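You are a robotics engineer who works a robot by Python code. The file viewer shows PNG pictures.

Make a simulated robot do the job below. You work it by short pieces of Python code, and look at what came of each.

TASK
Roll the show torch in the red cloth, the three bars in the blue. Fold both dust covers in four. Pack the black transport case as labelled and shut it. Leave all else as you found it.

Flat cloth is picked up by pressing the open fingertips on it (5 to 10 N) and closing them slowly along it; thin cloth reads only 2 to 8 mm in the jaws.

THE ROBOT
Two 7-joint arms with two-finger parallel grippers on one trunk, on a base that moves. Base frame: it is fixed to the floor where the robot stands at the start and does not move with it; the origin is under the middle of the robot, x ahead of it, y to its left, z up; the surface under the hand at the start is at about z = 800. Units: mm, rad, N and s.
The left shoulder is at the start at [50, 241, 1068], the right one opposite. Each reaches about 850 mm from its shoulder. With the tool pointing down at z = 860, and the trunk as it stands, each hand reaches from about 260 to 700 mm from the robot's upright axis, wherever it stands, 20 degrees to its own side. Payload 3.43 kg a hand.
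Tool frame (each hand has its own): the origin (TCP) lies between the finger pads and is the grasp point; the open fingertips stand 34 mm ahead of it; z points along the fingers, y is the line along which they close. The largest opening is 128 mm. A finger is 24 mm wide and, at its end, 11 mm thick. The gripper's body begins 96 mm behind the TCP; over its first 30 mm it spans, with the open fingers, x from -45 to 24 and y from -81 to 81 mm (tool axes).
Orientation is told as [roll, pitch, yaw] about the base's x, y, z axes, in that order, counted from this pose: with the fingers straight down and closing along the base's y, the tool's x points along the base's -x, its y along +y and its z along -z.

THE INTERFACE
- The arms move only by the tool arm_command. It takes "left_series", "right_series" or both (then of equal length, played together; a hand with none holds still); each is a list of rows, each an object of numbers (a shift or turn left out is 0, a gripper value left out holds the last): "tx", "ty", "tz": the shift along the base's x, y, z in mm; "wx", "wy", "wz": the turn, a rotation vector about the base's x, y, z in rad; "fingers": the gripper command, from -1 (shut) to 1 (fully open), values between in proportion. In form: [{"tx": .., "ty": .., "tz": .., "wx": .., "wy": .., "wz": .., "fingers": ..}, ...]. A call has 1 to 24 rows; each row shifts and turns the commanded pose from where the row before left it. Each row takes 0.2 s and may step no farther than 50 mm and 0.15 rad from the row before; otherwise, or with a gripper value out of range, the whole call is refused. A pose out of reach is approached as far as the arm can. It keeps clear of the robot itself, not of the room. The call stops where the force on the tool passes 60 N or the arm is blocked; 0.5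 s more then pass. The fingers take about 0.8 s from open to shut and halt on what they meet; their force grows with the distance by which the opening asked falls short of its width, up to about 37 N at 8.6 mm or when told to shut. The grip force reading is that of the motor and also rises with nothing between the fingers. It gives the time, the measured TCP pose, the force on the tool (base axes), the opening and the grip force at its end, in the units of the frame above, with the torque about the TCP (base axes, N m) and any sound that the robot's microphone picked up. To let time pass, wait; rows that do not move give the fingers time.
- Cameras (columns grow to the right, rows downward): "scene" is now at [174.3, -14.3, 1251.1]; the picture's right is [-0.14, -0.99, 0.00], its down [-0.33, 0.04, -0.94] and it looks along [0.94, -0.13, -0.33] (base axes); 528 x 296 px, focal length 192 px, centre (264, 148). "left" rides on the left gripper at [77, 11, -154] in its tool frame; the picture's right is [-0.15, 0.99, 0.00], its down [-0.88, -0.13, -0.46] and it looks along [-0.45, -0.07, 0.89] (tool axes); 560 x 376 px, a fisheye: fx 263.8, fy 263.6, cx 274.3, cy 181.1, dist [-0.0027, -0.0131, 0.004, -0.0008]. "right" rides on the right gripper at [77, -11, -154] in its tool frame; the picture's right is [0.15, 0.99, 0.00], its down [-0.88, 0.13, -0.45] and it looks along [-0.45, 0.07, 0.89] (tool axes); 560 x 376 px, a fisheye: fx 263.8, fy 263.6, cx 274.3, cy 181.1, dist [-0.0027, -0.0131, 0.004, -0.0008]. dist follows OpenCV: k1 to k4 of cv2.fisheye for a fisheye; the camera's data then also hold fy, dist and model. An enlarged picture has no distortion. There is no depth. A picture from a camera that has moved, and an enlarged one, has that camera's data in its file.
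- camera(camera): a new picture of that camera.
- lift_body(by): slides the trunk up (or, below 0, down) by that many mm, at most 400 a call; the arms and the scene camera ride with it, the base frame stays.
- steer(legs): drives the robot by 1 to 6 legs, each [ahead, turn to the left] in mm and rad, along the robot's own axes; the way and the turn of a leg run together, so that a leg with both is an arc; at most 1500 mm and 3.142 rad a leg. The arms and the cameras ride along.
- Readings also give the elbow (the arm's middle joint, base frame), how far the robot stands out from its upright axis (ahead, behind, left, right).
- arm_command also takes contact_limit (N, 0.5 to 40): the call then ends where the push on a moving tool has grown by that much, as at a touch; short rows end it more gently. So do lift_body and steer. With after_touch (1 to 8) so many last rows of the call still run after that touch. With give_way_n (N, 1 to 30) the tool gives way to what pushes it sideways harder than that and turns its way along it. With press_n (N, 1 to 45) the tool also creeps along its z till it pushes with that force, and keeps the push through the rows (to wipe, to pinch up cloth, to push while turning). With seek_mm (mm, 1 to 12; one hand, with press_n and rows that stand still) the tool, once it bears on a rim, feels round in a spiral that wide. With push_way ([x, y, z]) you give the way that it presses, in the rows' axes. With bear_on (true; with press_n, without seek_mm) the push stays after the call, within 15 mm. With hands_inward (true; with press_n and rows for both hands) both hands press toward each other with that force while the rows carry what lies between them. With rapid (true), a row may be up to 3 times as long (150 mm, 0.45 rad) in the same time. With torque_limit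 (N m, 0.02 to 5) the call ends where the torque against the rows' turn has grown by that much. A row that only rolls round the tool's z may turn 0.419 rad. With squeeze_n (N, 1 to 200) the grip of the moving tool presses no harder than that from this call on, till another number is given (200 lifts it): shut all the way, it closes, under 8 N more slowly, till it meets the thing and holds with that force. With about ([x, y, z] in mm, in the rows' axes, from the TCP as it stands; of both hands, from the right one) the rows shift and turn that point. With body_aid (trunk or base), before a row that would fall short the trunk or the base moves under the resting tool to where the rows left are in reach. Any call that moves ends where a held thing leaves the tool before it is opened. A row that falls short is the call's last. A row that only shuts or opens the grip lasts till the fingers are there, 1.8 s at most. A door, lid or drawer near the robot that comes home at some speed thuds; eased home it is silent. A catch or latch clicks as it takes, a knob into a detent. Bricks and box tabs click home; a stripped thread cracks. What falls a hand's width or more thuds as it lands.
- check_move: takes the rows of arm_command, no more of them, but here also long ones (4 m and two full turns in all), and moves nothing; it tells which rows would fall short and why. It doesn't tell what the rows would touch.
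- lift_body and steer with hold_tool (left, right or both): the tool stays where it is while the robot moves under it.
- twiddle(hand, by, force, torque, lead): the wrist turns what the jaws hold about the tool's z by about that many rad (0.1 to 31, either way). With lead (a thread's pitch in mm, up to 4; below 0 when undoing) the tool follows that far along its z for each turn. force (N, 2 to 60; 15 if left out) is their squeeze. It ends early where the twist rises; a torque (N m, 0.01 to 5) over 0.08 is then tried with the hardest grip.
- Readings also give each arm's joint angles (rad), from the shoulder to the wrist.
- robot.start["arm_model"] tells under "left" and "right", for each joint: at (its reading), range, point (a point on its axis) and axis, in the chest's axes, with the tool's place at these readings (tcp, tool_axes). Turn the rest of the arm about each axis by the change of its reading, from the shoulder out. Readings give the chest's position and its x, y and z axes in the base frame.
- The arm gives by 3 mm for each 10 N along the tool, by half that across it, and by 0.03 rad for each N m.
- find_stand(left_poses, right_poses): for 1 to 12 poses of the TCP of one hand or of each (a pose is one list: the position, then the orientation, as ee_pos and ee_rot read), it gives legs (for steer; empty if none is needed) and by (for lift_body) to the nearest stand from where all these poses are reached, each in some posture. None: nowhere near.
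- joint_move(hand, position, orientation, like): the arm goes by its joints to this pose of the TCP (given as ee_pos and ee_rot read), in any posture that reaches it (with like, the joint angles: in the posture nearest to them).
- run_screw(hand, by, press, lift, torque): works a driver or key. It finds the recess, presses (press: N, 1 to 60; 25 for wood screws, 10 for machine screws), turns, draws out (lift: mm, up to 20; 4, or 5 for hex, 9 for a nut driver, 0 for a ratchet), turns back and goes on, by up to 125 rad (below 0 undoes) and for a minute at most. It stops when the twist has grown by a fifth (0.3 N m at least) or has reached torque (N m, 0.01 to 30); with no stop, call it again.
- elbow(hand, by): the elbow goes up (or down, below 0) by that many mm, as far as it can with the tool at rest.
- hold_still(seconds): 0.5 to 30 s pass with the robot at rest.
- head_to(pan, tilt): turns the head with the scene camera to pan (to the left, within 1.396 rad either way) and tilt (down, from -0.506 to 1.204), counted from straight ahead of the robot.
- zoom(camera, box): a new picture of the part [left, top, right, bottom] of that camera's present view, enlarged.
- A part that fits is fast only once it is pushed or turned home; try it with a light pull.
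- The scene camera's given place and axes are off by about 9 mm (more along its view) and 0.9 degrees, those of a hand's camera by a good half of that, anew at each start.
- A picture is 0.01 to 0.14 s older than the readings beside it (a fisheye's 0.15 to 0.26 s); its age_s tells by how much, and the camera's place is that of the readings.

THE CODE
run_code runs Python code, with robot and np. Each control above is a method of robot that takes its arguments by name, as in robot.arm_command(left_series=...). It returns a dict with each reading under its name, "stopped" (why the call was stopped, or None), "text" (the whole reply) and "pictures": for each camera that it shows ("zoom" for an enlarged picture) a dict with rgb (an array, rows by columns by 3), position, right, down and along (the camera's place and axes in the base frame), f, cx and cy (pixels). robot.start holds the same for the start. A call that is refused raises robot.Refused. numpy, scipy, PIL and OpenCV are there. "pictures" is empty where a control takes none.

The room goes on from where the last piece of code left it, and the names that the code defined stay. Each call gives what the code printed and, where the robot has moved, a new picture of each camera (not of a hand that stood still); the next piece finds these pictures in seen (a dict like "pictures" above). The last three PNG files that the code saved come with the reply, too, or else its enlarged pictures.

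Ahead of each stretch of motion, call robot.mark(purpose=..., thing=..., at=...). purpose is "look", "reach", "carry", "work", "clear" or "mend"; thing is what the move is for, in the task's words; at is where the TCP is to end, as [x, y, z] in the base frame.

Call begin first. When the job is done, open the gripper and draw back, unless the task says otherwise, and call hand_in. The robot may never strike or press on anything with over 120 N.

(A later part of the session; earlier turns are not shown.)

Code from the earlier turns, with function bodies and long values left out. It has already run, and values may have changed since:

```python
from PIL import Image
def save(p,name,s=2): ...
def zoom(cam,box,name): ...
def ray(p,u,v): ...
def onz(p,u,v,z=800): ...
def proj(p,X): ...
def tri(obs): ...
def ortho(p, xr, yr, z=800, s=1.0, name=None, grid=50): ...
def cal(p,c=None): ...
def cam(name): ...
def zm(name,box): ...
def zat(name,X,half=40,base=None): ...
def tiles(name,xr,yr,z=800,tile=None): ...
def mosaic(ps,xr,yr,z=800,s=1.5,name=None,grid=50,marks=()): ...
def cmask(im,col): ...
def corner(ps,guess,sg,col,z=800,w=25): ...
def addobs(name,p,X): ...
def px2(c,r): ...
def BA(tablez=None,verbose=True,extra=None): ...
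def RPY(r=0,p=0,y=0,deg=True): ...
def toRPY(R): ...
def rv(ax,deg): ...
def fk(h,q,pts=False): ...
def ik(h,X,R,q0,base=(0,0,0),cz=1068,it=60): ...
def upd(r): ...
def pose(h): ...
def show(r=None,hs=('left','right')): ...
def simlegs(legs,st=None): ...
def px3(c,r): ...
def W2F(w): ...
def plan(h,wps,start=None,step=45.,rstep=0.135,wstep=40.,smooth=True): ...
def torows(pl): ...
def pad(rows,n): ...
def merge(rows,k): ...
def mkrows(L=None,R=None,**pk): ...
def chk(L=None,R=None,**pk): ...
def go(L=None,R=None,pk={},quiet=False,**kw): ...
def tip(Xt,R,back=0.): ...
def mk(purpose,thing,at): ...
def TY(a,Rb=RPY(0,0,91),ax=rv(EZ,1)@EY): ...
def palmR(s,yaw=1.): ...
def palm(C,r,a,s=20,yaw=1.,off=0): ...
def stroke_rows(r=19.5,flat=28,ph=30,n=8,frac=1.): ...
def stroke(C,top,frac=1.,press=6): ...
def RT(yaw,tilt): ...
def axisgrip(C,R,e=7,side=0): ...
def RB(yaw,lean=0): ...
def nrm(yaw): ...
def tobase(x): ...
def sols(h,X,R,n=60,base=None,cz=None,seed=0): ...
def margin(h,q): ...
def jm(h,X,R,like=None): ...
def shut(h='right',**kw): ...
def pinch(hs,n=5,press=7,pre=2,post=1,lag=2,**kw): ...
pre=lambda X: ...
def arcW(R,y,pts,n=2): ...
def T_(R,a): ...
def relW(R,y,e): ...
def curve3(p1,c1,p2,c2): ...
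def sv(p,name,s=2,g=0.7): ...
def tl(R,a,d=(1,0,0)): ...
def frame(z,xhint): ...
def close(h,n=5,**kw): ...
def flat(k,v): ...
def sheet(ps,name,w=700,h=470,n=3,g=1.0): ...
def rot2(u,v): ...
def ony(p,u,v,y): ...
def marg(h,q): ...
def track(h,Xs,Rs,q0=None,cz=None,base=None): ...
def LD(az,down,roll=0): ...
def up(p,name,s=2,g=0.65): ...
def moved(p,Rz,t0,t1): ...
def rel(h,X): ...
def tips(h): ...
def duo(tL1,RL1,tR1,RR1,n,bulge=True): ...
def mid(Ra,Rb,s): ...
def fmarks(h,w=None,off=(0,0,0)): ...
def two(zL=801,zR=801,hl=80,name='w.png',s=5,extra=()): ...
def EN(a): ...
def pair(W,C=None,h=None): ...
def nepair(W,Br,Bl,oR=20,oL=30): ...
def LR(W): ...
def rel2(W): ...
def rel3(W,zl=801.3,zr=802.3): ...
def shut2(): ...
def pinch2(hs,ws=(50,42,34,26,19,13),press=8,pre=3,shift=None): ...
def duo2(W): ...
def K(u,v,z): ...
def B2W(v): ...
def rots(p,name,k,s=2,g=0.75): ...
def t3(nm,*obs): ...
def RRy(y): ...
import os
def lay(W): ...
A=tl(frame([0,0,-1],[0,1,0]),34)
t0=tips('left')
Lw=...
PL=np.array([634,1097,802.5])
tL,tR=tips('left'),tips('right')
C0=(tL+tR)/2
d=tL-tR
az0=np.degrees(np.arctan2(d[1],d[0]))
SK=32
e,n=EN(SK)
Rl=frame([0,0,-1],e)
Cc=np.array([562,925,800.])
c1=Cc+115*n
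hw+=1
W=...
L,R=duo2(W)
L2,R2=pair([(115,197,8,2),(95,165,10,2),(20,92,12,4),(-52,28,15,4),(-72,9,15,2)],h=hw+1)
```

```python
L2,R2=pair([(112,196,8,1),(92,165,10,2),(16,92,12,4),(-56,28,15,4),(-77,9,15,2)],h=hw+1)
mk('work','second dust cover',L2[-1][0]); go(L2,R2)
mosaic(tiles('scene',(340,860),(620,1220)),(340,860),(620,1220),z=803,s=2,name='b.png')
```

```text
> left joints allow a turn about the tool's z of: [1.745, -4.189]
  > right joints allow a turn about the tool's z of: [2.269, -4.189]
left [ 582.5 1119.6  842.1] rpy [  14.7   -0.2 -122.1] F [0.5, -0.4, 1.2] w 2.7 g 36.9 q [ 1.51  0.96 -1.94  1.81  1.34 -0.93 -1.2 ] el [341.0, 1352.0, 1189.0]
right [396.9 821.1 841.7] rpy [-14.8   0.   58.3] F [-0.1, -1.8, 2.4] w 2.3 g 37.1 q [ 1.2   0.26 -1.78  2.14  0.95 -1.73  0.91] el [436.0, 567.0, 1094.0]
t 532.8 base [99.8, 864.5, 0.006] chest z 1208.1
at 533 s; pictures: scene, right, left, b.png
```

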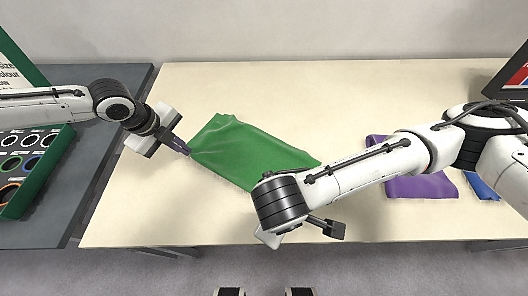

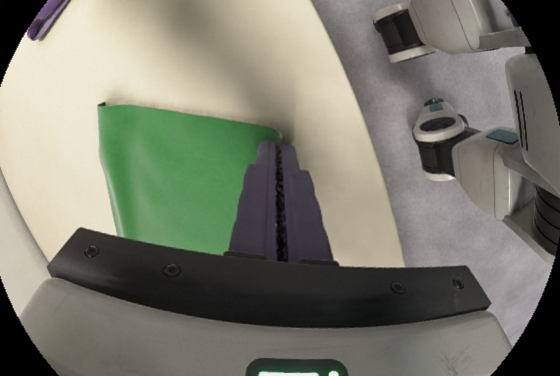

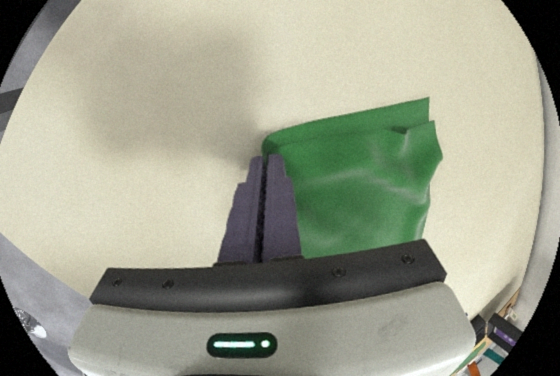

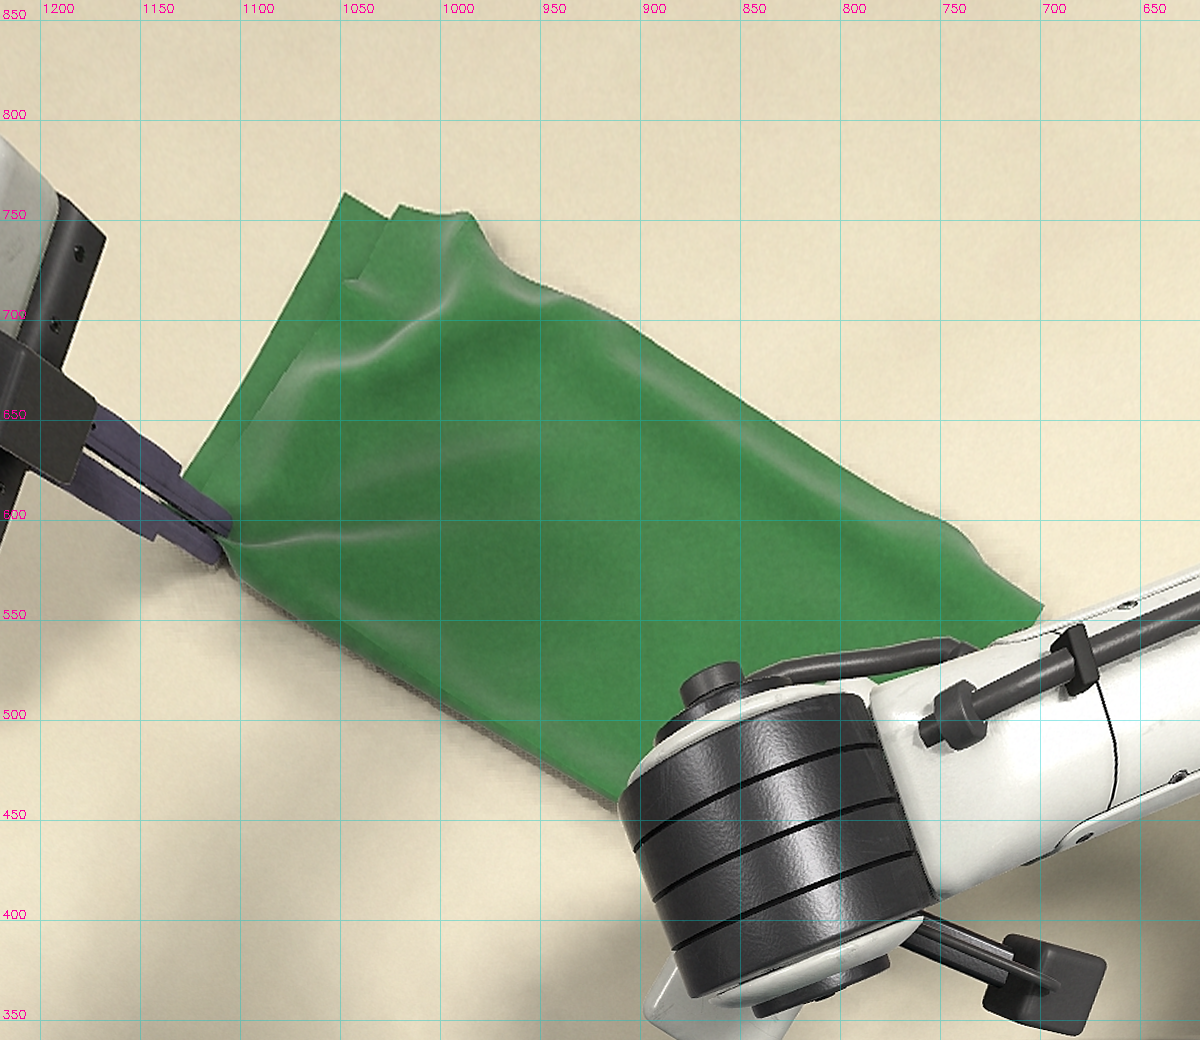

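```python
L3,R3=pair([(-85,9,15,1,24),(-99,12,15,1,52),(-101,45,10,2,52),(-88,85,5,1,58)],h=hw+1)
mk('clear','second dust cover',L3[-1][0]); go(L3,R3)
ps=tiles('scene',(340,860),(620,1220))
mosaic(ps,(340,860),(620,1220),z=803,s=2,name='b.png')
mosaic(tiles('right',(340,700),(640,1000)),(340,700),(640,1000),z=803,s=2.4,name='c.png')
mosaic(tiles('left',(480,820),(900,1200)),(480,820),(900,1200),z=803,s=2.4,name='a.png')
```

```text
> left joints allow a turn about the tool's z of: [1.745, -4.189]
  > right joints allow a turn about the tool's z of: [2.269, -3.84]
left [ 577.5 1122.6  918.5] rpy [   5.2   -0.2 -122.2] F [0.7, 0.9, 0.0] w 58.1 g 0.1 q [ 1.66  0.91 -1.87  1.78  1.56 -1.25 -1.27] el [354.0, 1342.0, 1222.0]
right [390.7 824.6 919.3] rpy [-5.  0. 58.] F [-1.5, -0.9, 1.2] w 58.1 g 0.1 q [ 1.31  0.34 -1.56  2.21  1.28 -1.72  0.85] el [443.0, 543.0, 1133.0]
t 534.7 base [99.8, 864.6, 0.006] chest z 1208.9
at 535 s; pictures: scene, right, left, b.png, c.png, a.png
```

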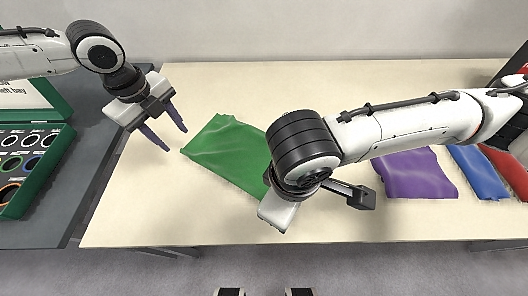

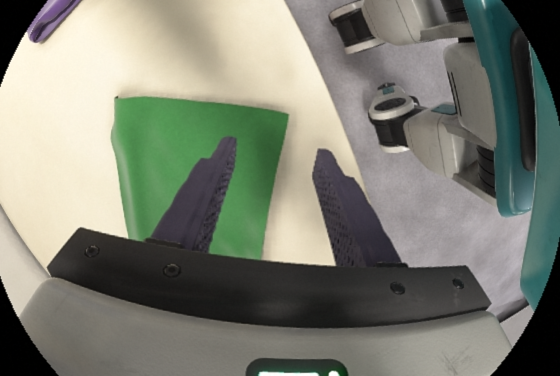

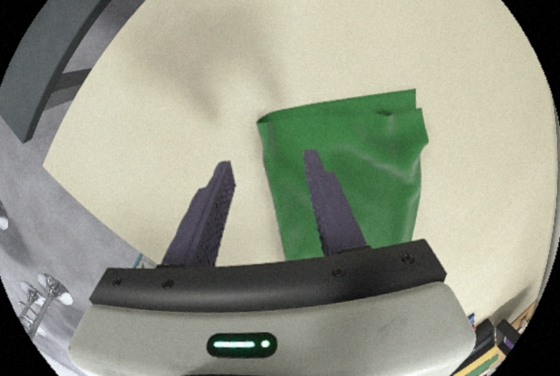

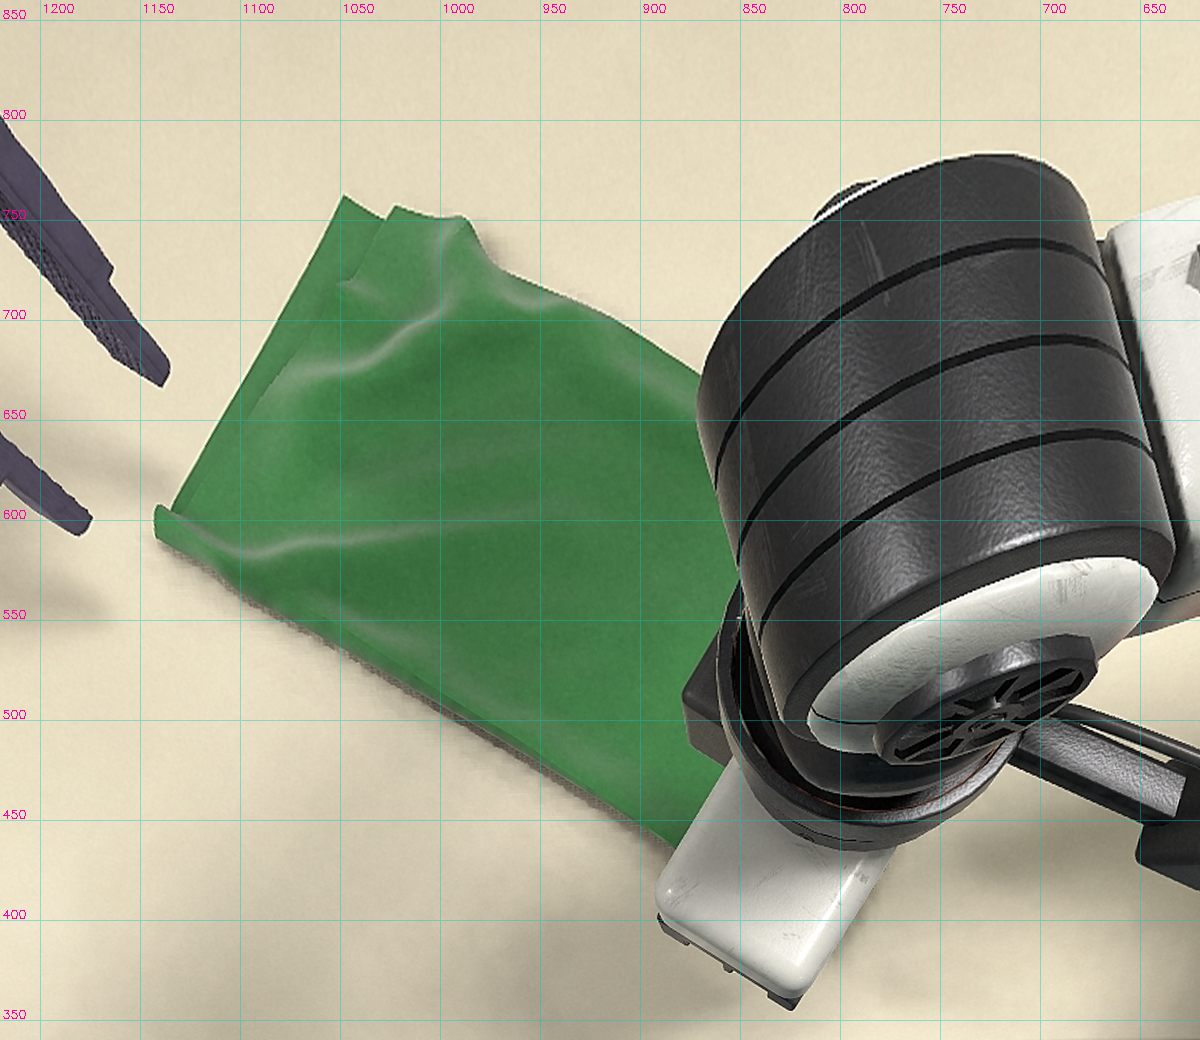

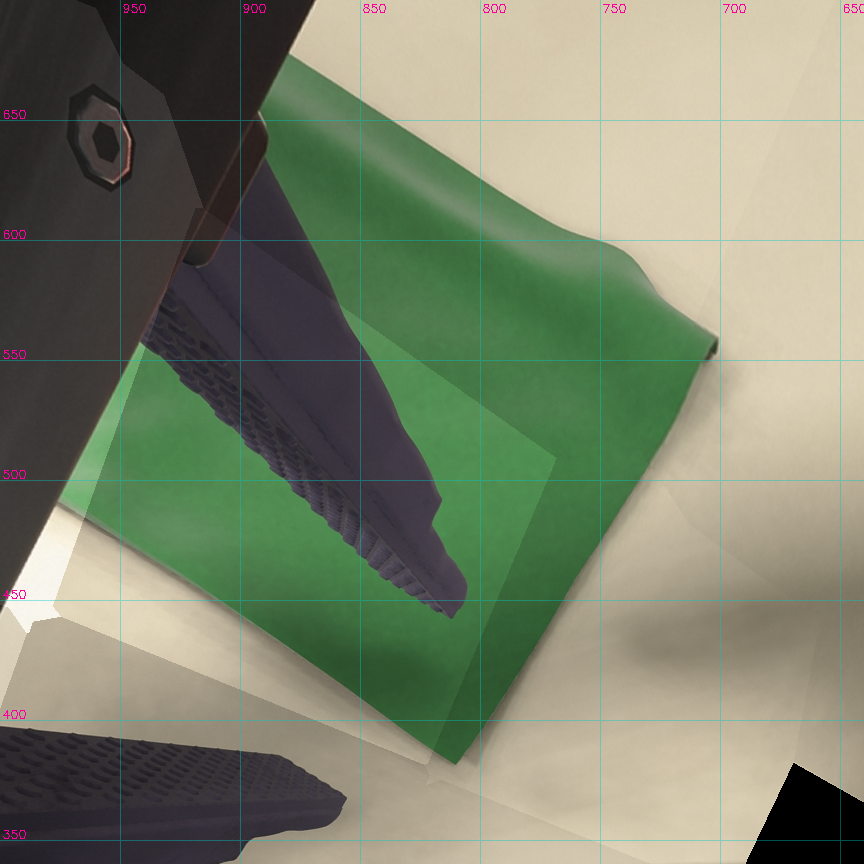

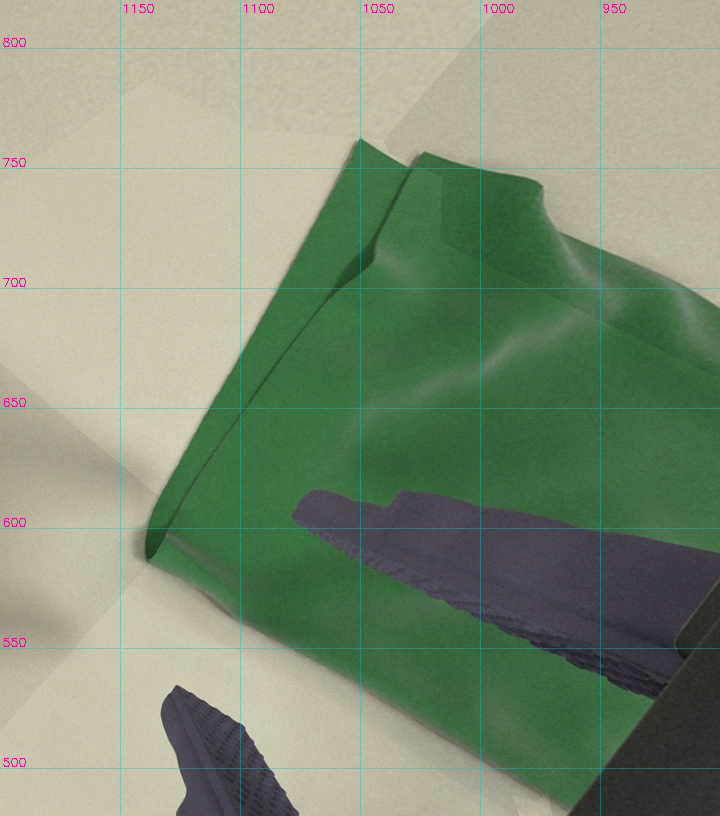

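```python
def duo3(W):
    "W: (x,y,height,azimuth right->left,lean,half width,rows[,width])"
    L=[];R=[]
    for w in W:
        a=np.radians(w[3]); e_=np.array([np.cos(a),np.sin(a),0]); n_=np.array([e_[1],-e_[0],0]); c=np.array([w[0],w[1],800+w[2]],float)
        A,B=tl(frame([0,0,-1],e_),w[4],n_),tl(frame([0,0,-1],-e_),w[4],n_); wd=w[7] if len(w)>7 else None
        L.append((tip(c+w[5]*e_,A),A,wd,w[6])); R.append((tip(c-w[5]*e_,B),B,wd,w[6]))
    return L,R
W=[(520,950,85,90,2,150,5,64),(555,930,70,125,0,100,5,70),(572,920.5,34,149.5,0,71.5,5,70)]
L,R=duo3(W); L1,R1=duo3([(572,920.5,4,149.5,0,71.5,2,70)])
if chk(L+L1,R+R1):
    mk('reach','second dust cover',L1[-1][0]); go(L,R)
    two(804,804,hl=100,s=4); os.remove('tmp.png')
```

```text
17 rows (x1): every row is in reach
  > left joints allow a turn about the tool's z of: [3.84, -2.094]
  > right joints allow a turn about the tool's z of: [4.712, -1.396]
left [511.  956.7 867.8] rpy [  0.1   0.3 -30.4] F [-0.2, 1.3, 0.6] w 69.9 g 0.0 q [ 1.54  0.46 -1.88  1.82  1.47 -1.27  0.84] el [434.0, 1231.0, 1195.0]
right [634.1 884.6 867.4] rpy [ -0.3  -0.2 149.6] F [-1.2, -1.0, 1.6] w 69.2 g 0.0 q [ 1.36  0.01 -1.58  0.99  1.4  -1.44 -1.61] el [456.0, 644.0, 1144.0]
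t 538.2 base [99.8, 864.5, 0.006] chest z 1209.6
at 538 s; pictures: scene, right, left, w.png
```

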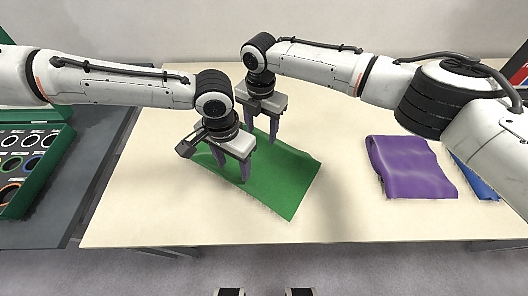

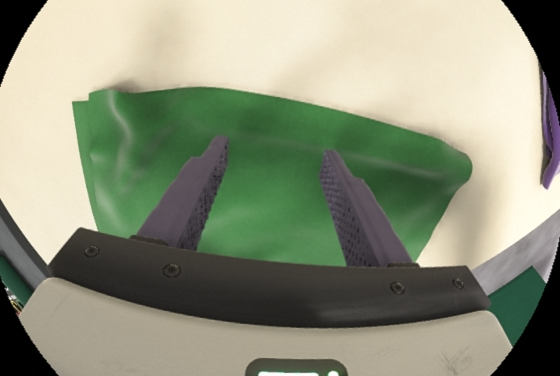

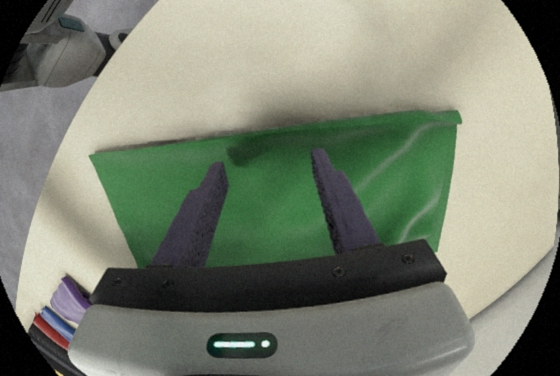

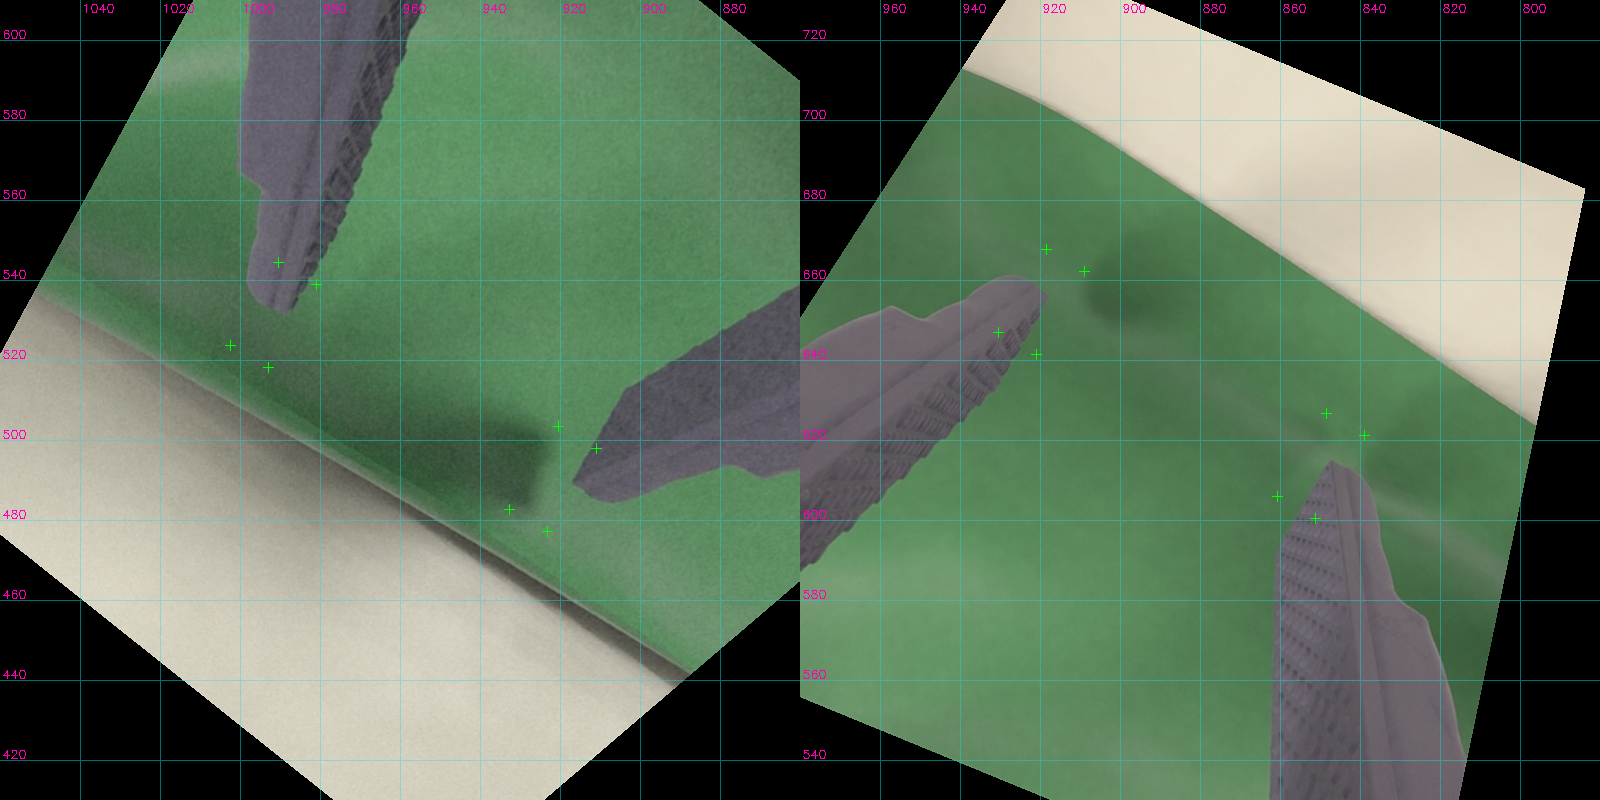

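```python
L1,R1=duo3([(574,919.5,4.0,149.5,0,69.5,3,70)])
L1=[(L1[0][0]+[0,0,-0.2],)+L1[0][1:]]; R1=[(R1[0][0]+[0,0,0.3],)+R1[0][1:]]
mk('reach','second dust cover',L1[-1][0]); go(L1,R1,quiet=True); show()
mk('work','second dust cover',L1[-1][0])
pinch2(['left','right'],ws=(61,52,43,34,25,16),pre=2)
a=zat('left',tips('left'),70); b=zat('right',tips('right'),70); c=zat('scene',[574,920,810],45)
sheet([a,b,c],'a.png',w=900,h=620,n=2,g=0.65)
```

```text
left [513.8 954.8 838. ] rpy [  0.1   0.3 -30.5] F [0.7, 0.2, 0.4] w 69.9 g 0.0 q [ 1.48  0.44 -1.9   1.76  1.42 -1.23  0.83] el [436.0, 1225.1, 1178.0]
right [633.7 883.9 838. ] rpy [0.000e+00 1.000e-01 1.495e+02] F [-0.8, -0.2, 1.9] w 69.2 g 0.1 q [ 1.31 -0.01 -1.6   0.94  1.37 -1.4  -1.63] el [452.0, 651.0, 1129.0]
t 539.2 base [99.8, 864.5, 0.006] chest z 1209.6
  > left joints allow a turn about the tool's z of: [3.84, -2.269]
  > right joints allow a turn about the tool's z of: [4.712, -1.396]
left [514.1 955.1 835.9] rpy [  0.1  -0.4 -30.3] F [0.6, 0.9, 8.9] w 3.0 g 36.6 q [ 1.48  0.44 -1.9   1.77  1.4  -1.22  0.83] el [435.0, 1226.0, 1176.0]
right [634.1 885.  837.3] rpy [ -0.3   0.3 149.4] F [1.3, 1.2, 8.7] w 10.3 g 35.4 q [ 1.3  -0.01 -1.59  0.94  1.36 -1.4  -1.63] el [452.0, 651.0, 1128.0]
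t 543.7 base [99.8, 864.5, 0.006] chest z 1209.6
at 544 s; pictures: scene, right, left, a.png
```

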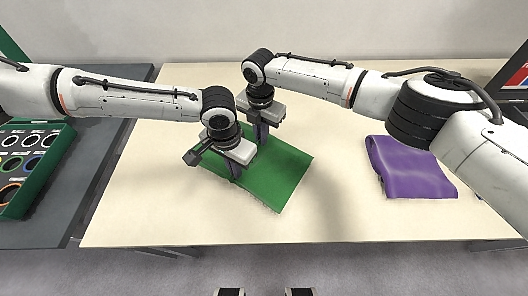

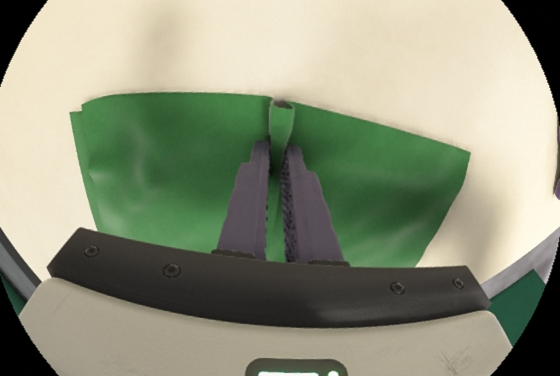

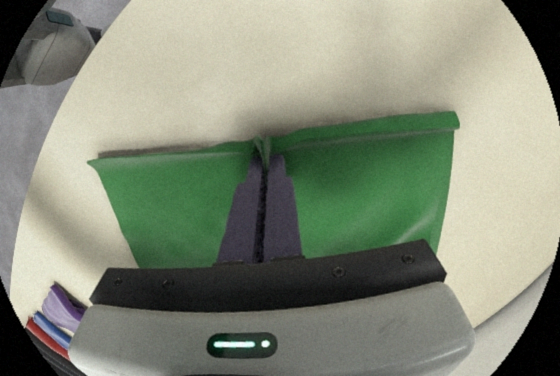

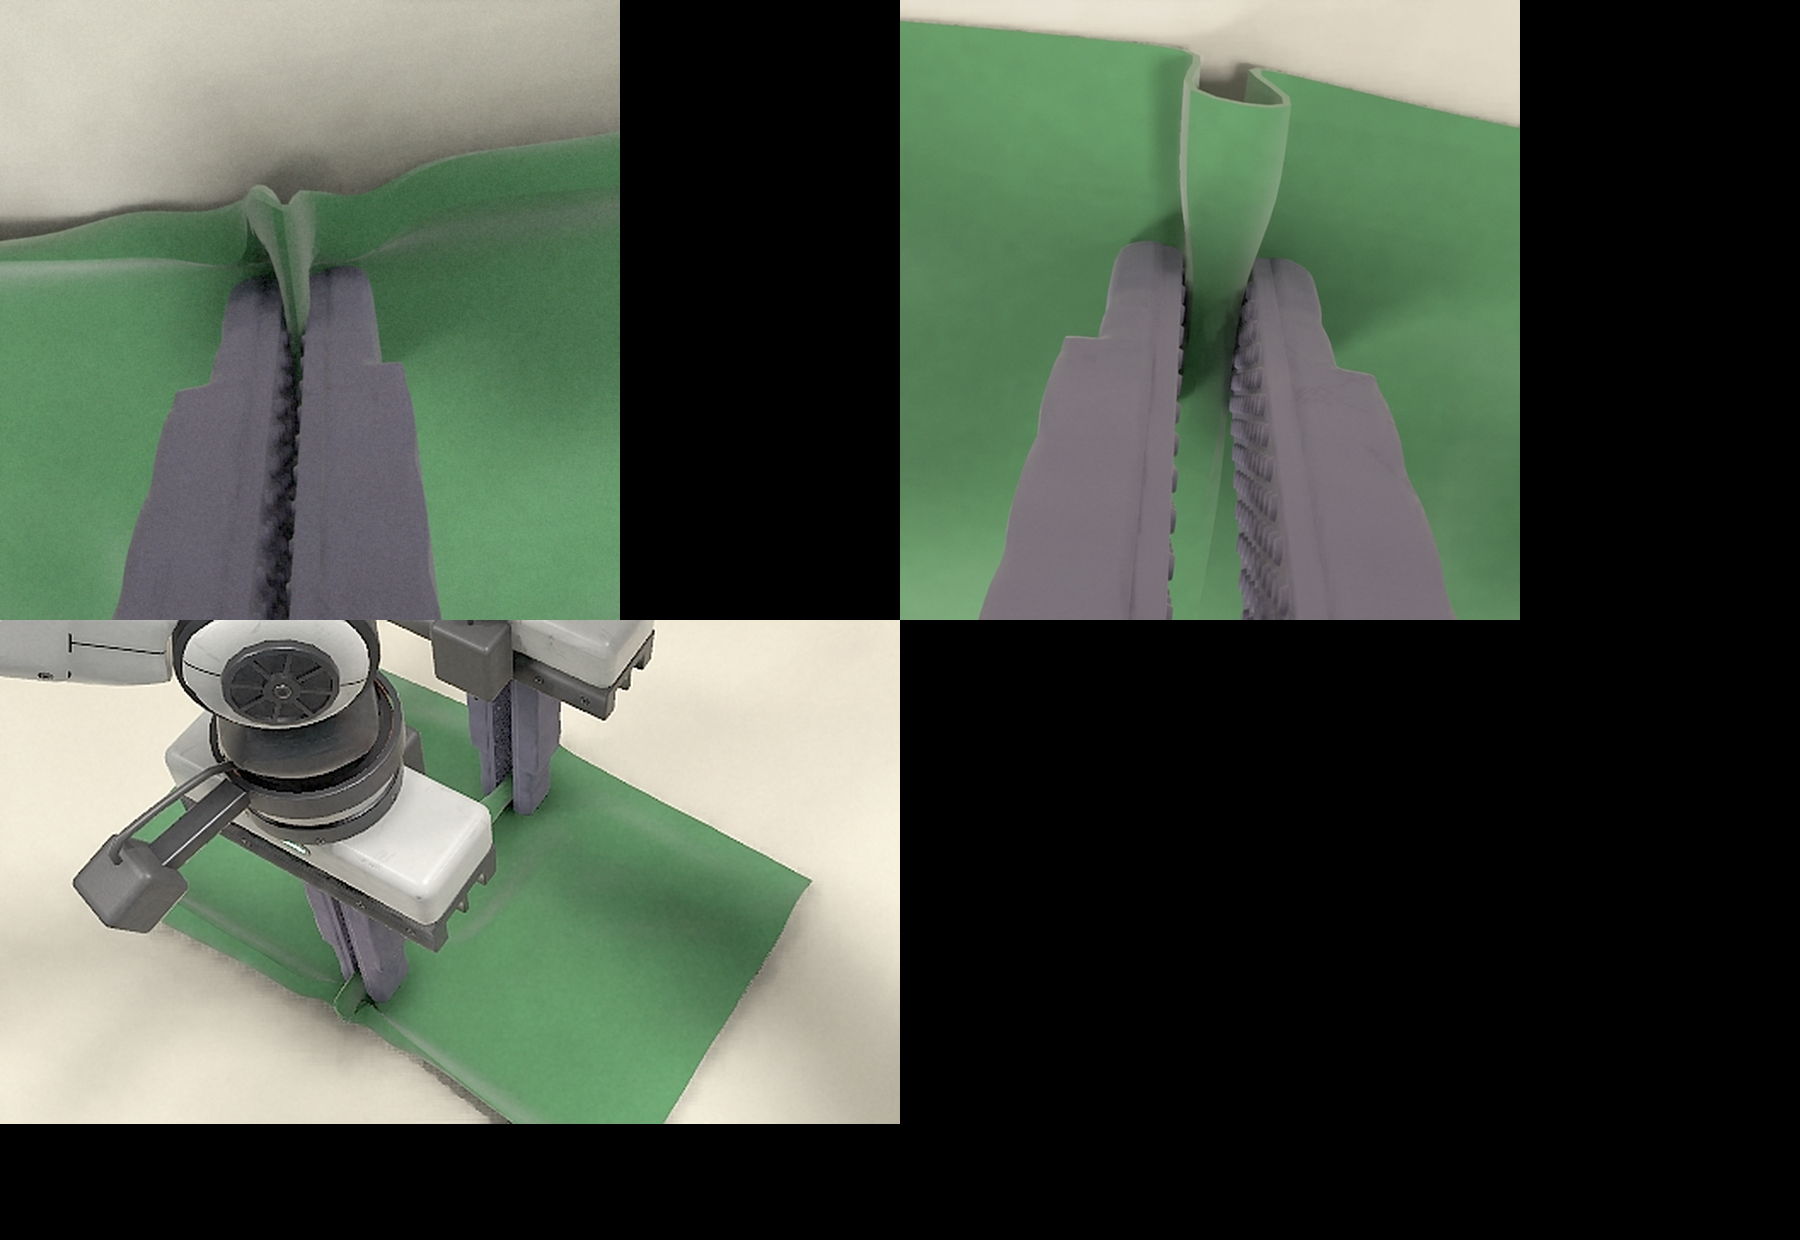

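```python
rows=[dict(tz=2,fingers=-1),dict(tz=1.5,fingers=-1),dict(fingers=-1)]
r=upd(robot.arm_command(left_series=rows,right_series=rows,squeeze_n=200)); show(r)
a=zat('left',tips('left'),70); b=zat('right',tips('right'),70)
sheet([a,b],'a.png',w=800,h=800,n=2,g=0.65)
```

```text
> left joints allow a turn about the tool's z of: [3.84, -2.269]
  > right joints allow a turn about the tool's z of: [4.712, -1.396]
left [513.7 955.1 836.4] rpy [  0.   -0.3 -30.3] F [-0.1, -0.5, 0.9] w 3.0 g 37.4 q [ 1.48  0.44 -1.9   1.77  1.4  -1.23  0.83] el [435.0, 1227.0, 1176.0]
right [634.1 884.7 838.5] rpy [-2.000e-01  1.000e-01  1.494e+02] F [-1.3, 0.5, 5.6] w 9.9 g 33.5 q [ 1.31 -0.01 -1.59  0.94  1.36 -1.4  -1.63] el [452.0, 651.0, 1128.0]
t 544.4 base [99.8, 864.5, 0.006] chest z 1209.4
at 544 s; pictures: scene, a.png
```

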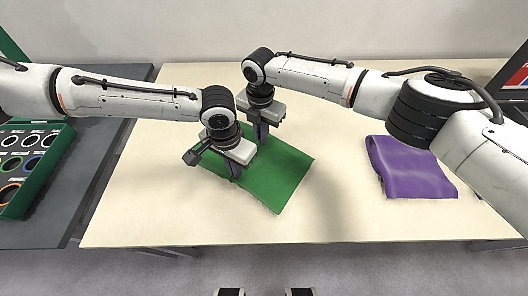

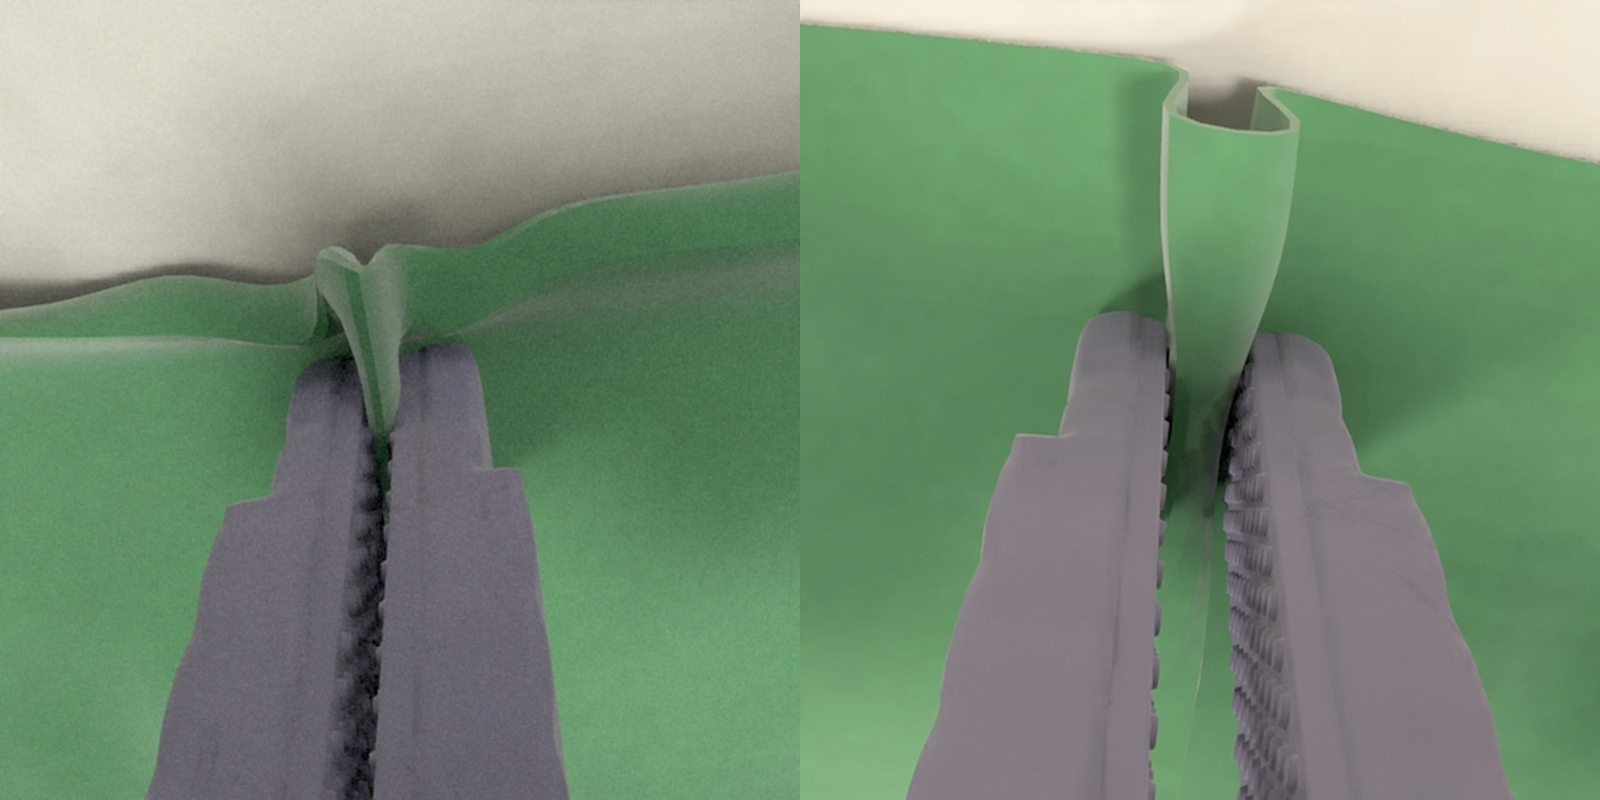

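```python
rows=[dict(tz=3,fingers=-1),dict(tz=5,fingers=-1),dict(fingers=-1)]
r=upd(robot.arm_command(left_series=rows,right_series=rows)); show(r)
a=zat('left',tips('left'),70); b=zat('right',tips('right'),70)
sheet([a,b],'a.png',w=800,h=800,n=2,g=0.65)
```

```text
> left joints allow a turn about the tool's z of: [3.84, -2.269]
  > right joints allow a turn about the tool's z of: [4.712, -1.396]
left [513.8 954.8 843.8] rpy [  0.   -0.3 -30.4] F [-1.3, 0.6, -0.7] w 3.0 g 36.8 q [ 1.49  0.45 -1.89  1.78  1.41 -1.24  0.83] el [435.0, 1228.0, 1180.0]
right [633.4 883.8 845.3] rpy [0.000e+00 1.000e-01 1.494e+02] F [-2.7, -0.7, -0.2] w 7.6 g 26.4 q [ 1.32 -0.   -1.58  0.96  1.37 -1.42 -1.62] el [453.0, 649.0, 1131.0]
t 545.2 base [99.8, 864.5, 0.006] chest z 1209.5
at 545 s; pictures: scene, right, left, a.png
```

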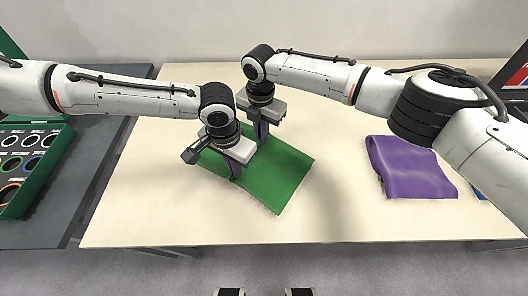

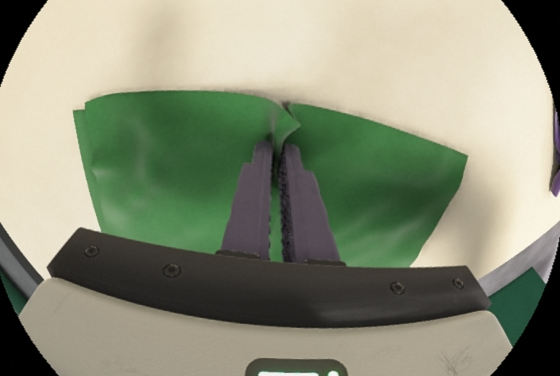

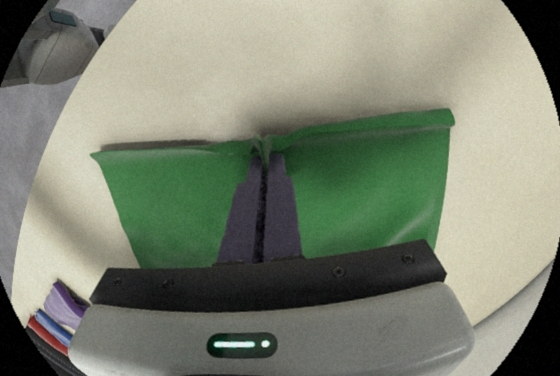

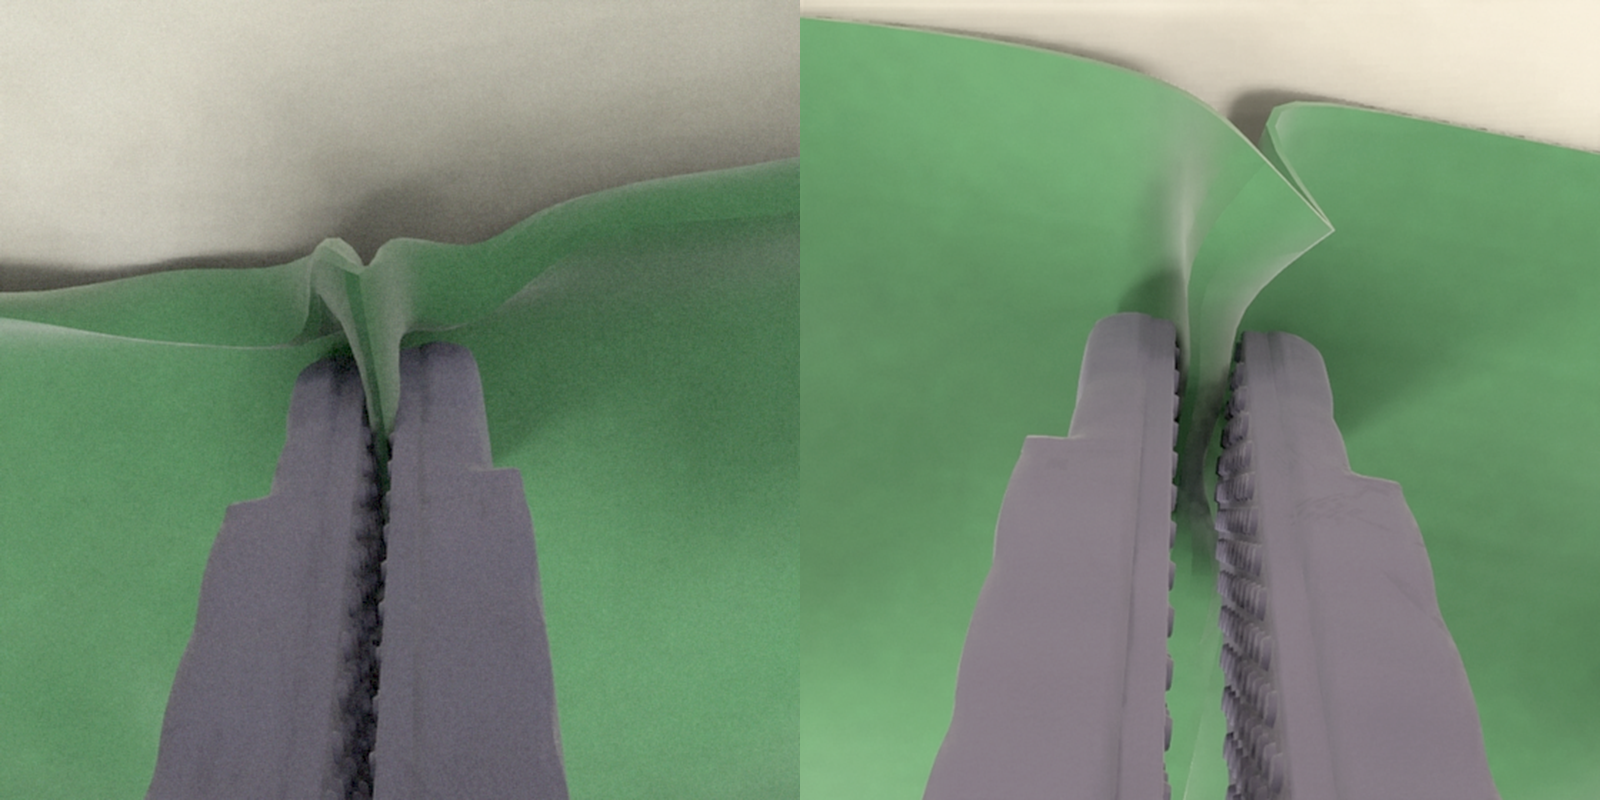

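```python
tL,tR=tips('left'),tips('right'); C0=(tL+tR)/2; d=tL-tR; hw=np.hypot(d[0],d[1])/2; az0=np.degrees(np.arctan2(d[1],d[0])); print(C0,hw,az0)
W=[(C0[0]-3,C0[1]-2,100,az0,0,3),(C0[0]-15,C0[1]-12,185,az0-6,0,3),(535,880,228,120,0,4),(520,866,240,91,0,4)]
L,R=duo2(W)
if chk(L,R):
    mk('work','second dust cover',L[-1][0]); go(L,R)
    sc=cam('scene'); a=zat('scene',[520,866,930],60,sc); b=zat('left',[520,960,900],75); c=zat('right',[520,770,900],75)
    sheet([a,b,c],'a.png',w=900,h=700,n=2,g=0.65)
```

```text
[573.70256877 919.23966313 810.5502465 ] 69.49244086860874 149.30443334724177
14 rows (x1): every row is in reach
  > left joints allow a turn about the tool's z of: [2.793, -3.316]
  > right joints allow a turn about the tool's z of: [3.316, -2.793]
left [ 518.7  935.6 1074.6] rpy [  0.2   0.4 -89.2] F [-1.6, 1.1, -0.7] w 3.0 g 36.9 q [ 1.81  0.43 -1.54  1.76  1.81 -1.66 -0.22] el [431.0, 1220.0, 1279.0]
right [ 521.3  796.1 1073.5] rpy [ 0.1  0.1 90.7] F [0.7, 1.0, 0.6] w 4.2 g 12.7 q [ 1.7   0.44 -1.41  1.76  1.73 -1.76 -0.23] el [440.0, 514.0, 1250.0]
t 548.5 base [99.8, 864.5, 0.006] chest z 1208.9
at 549 s; pictures: scene, right, left, a.png
```

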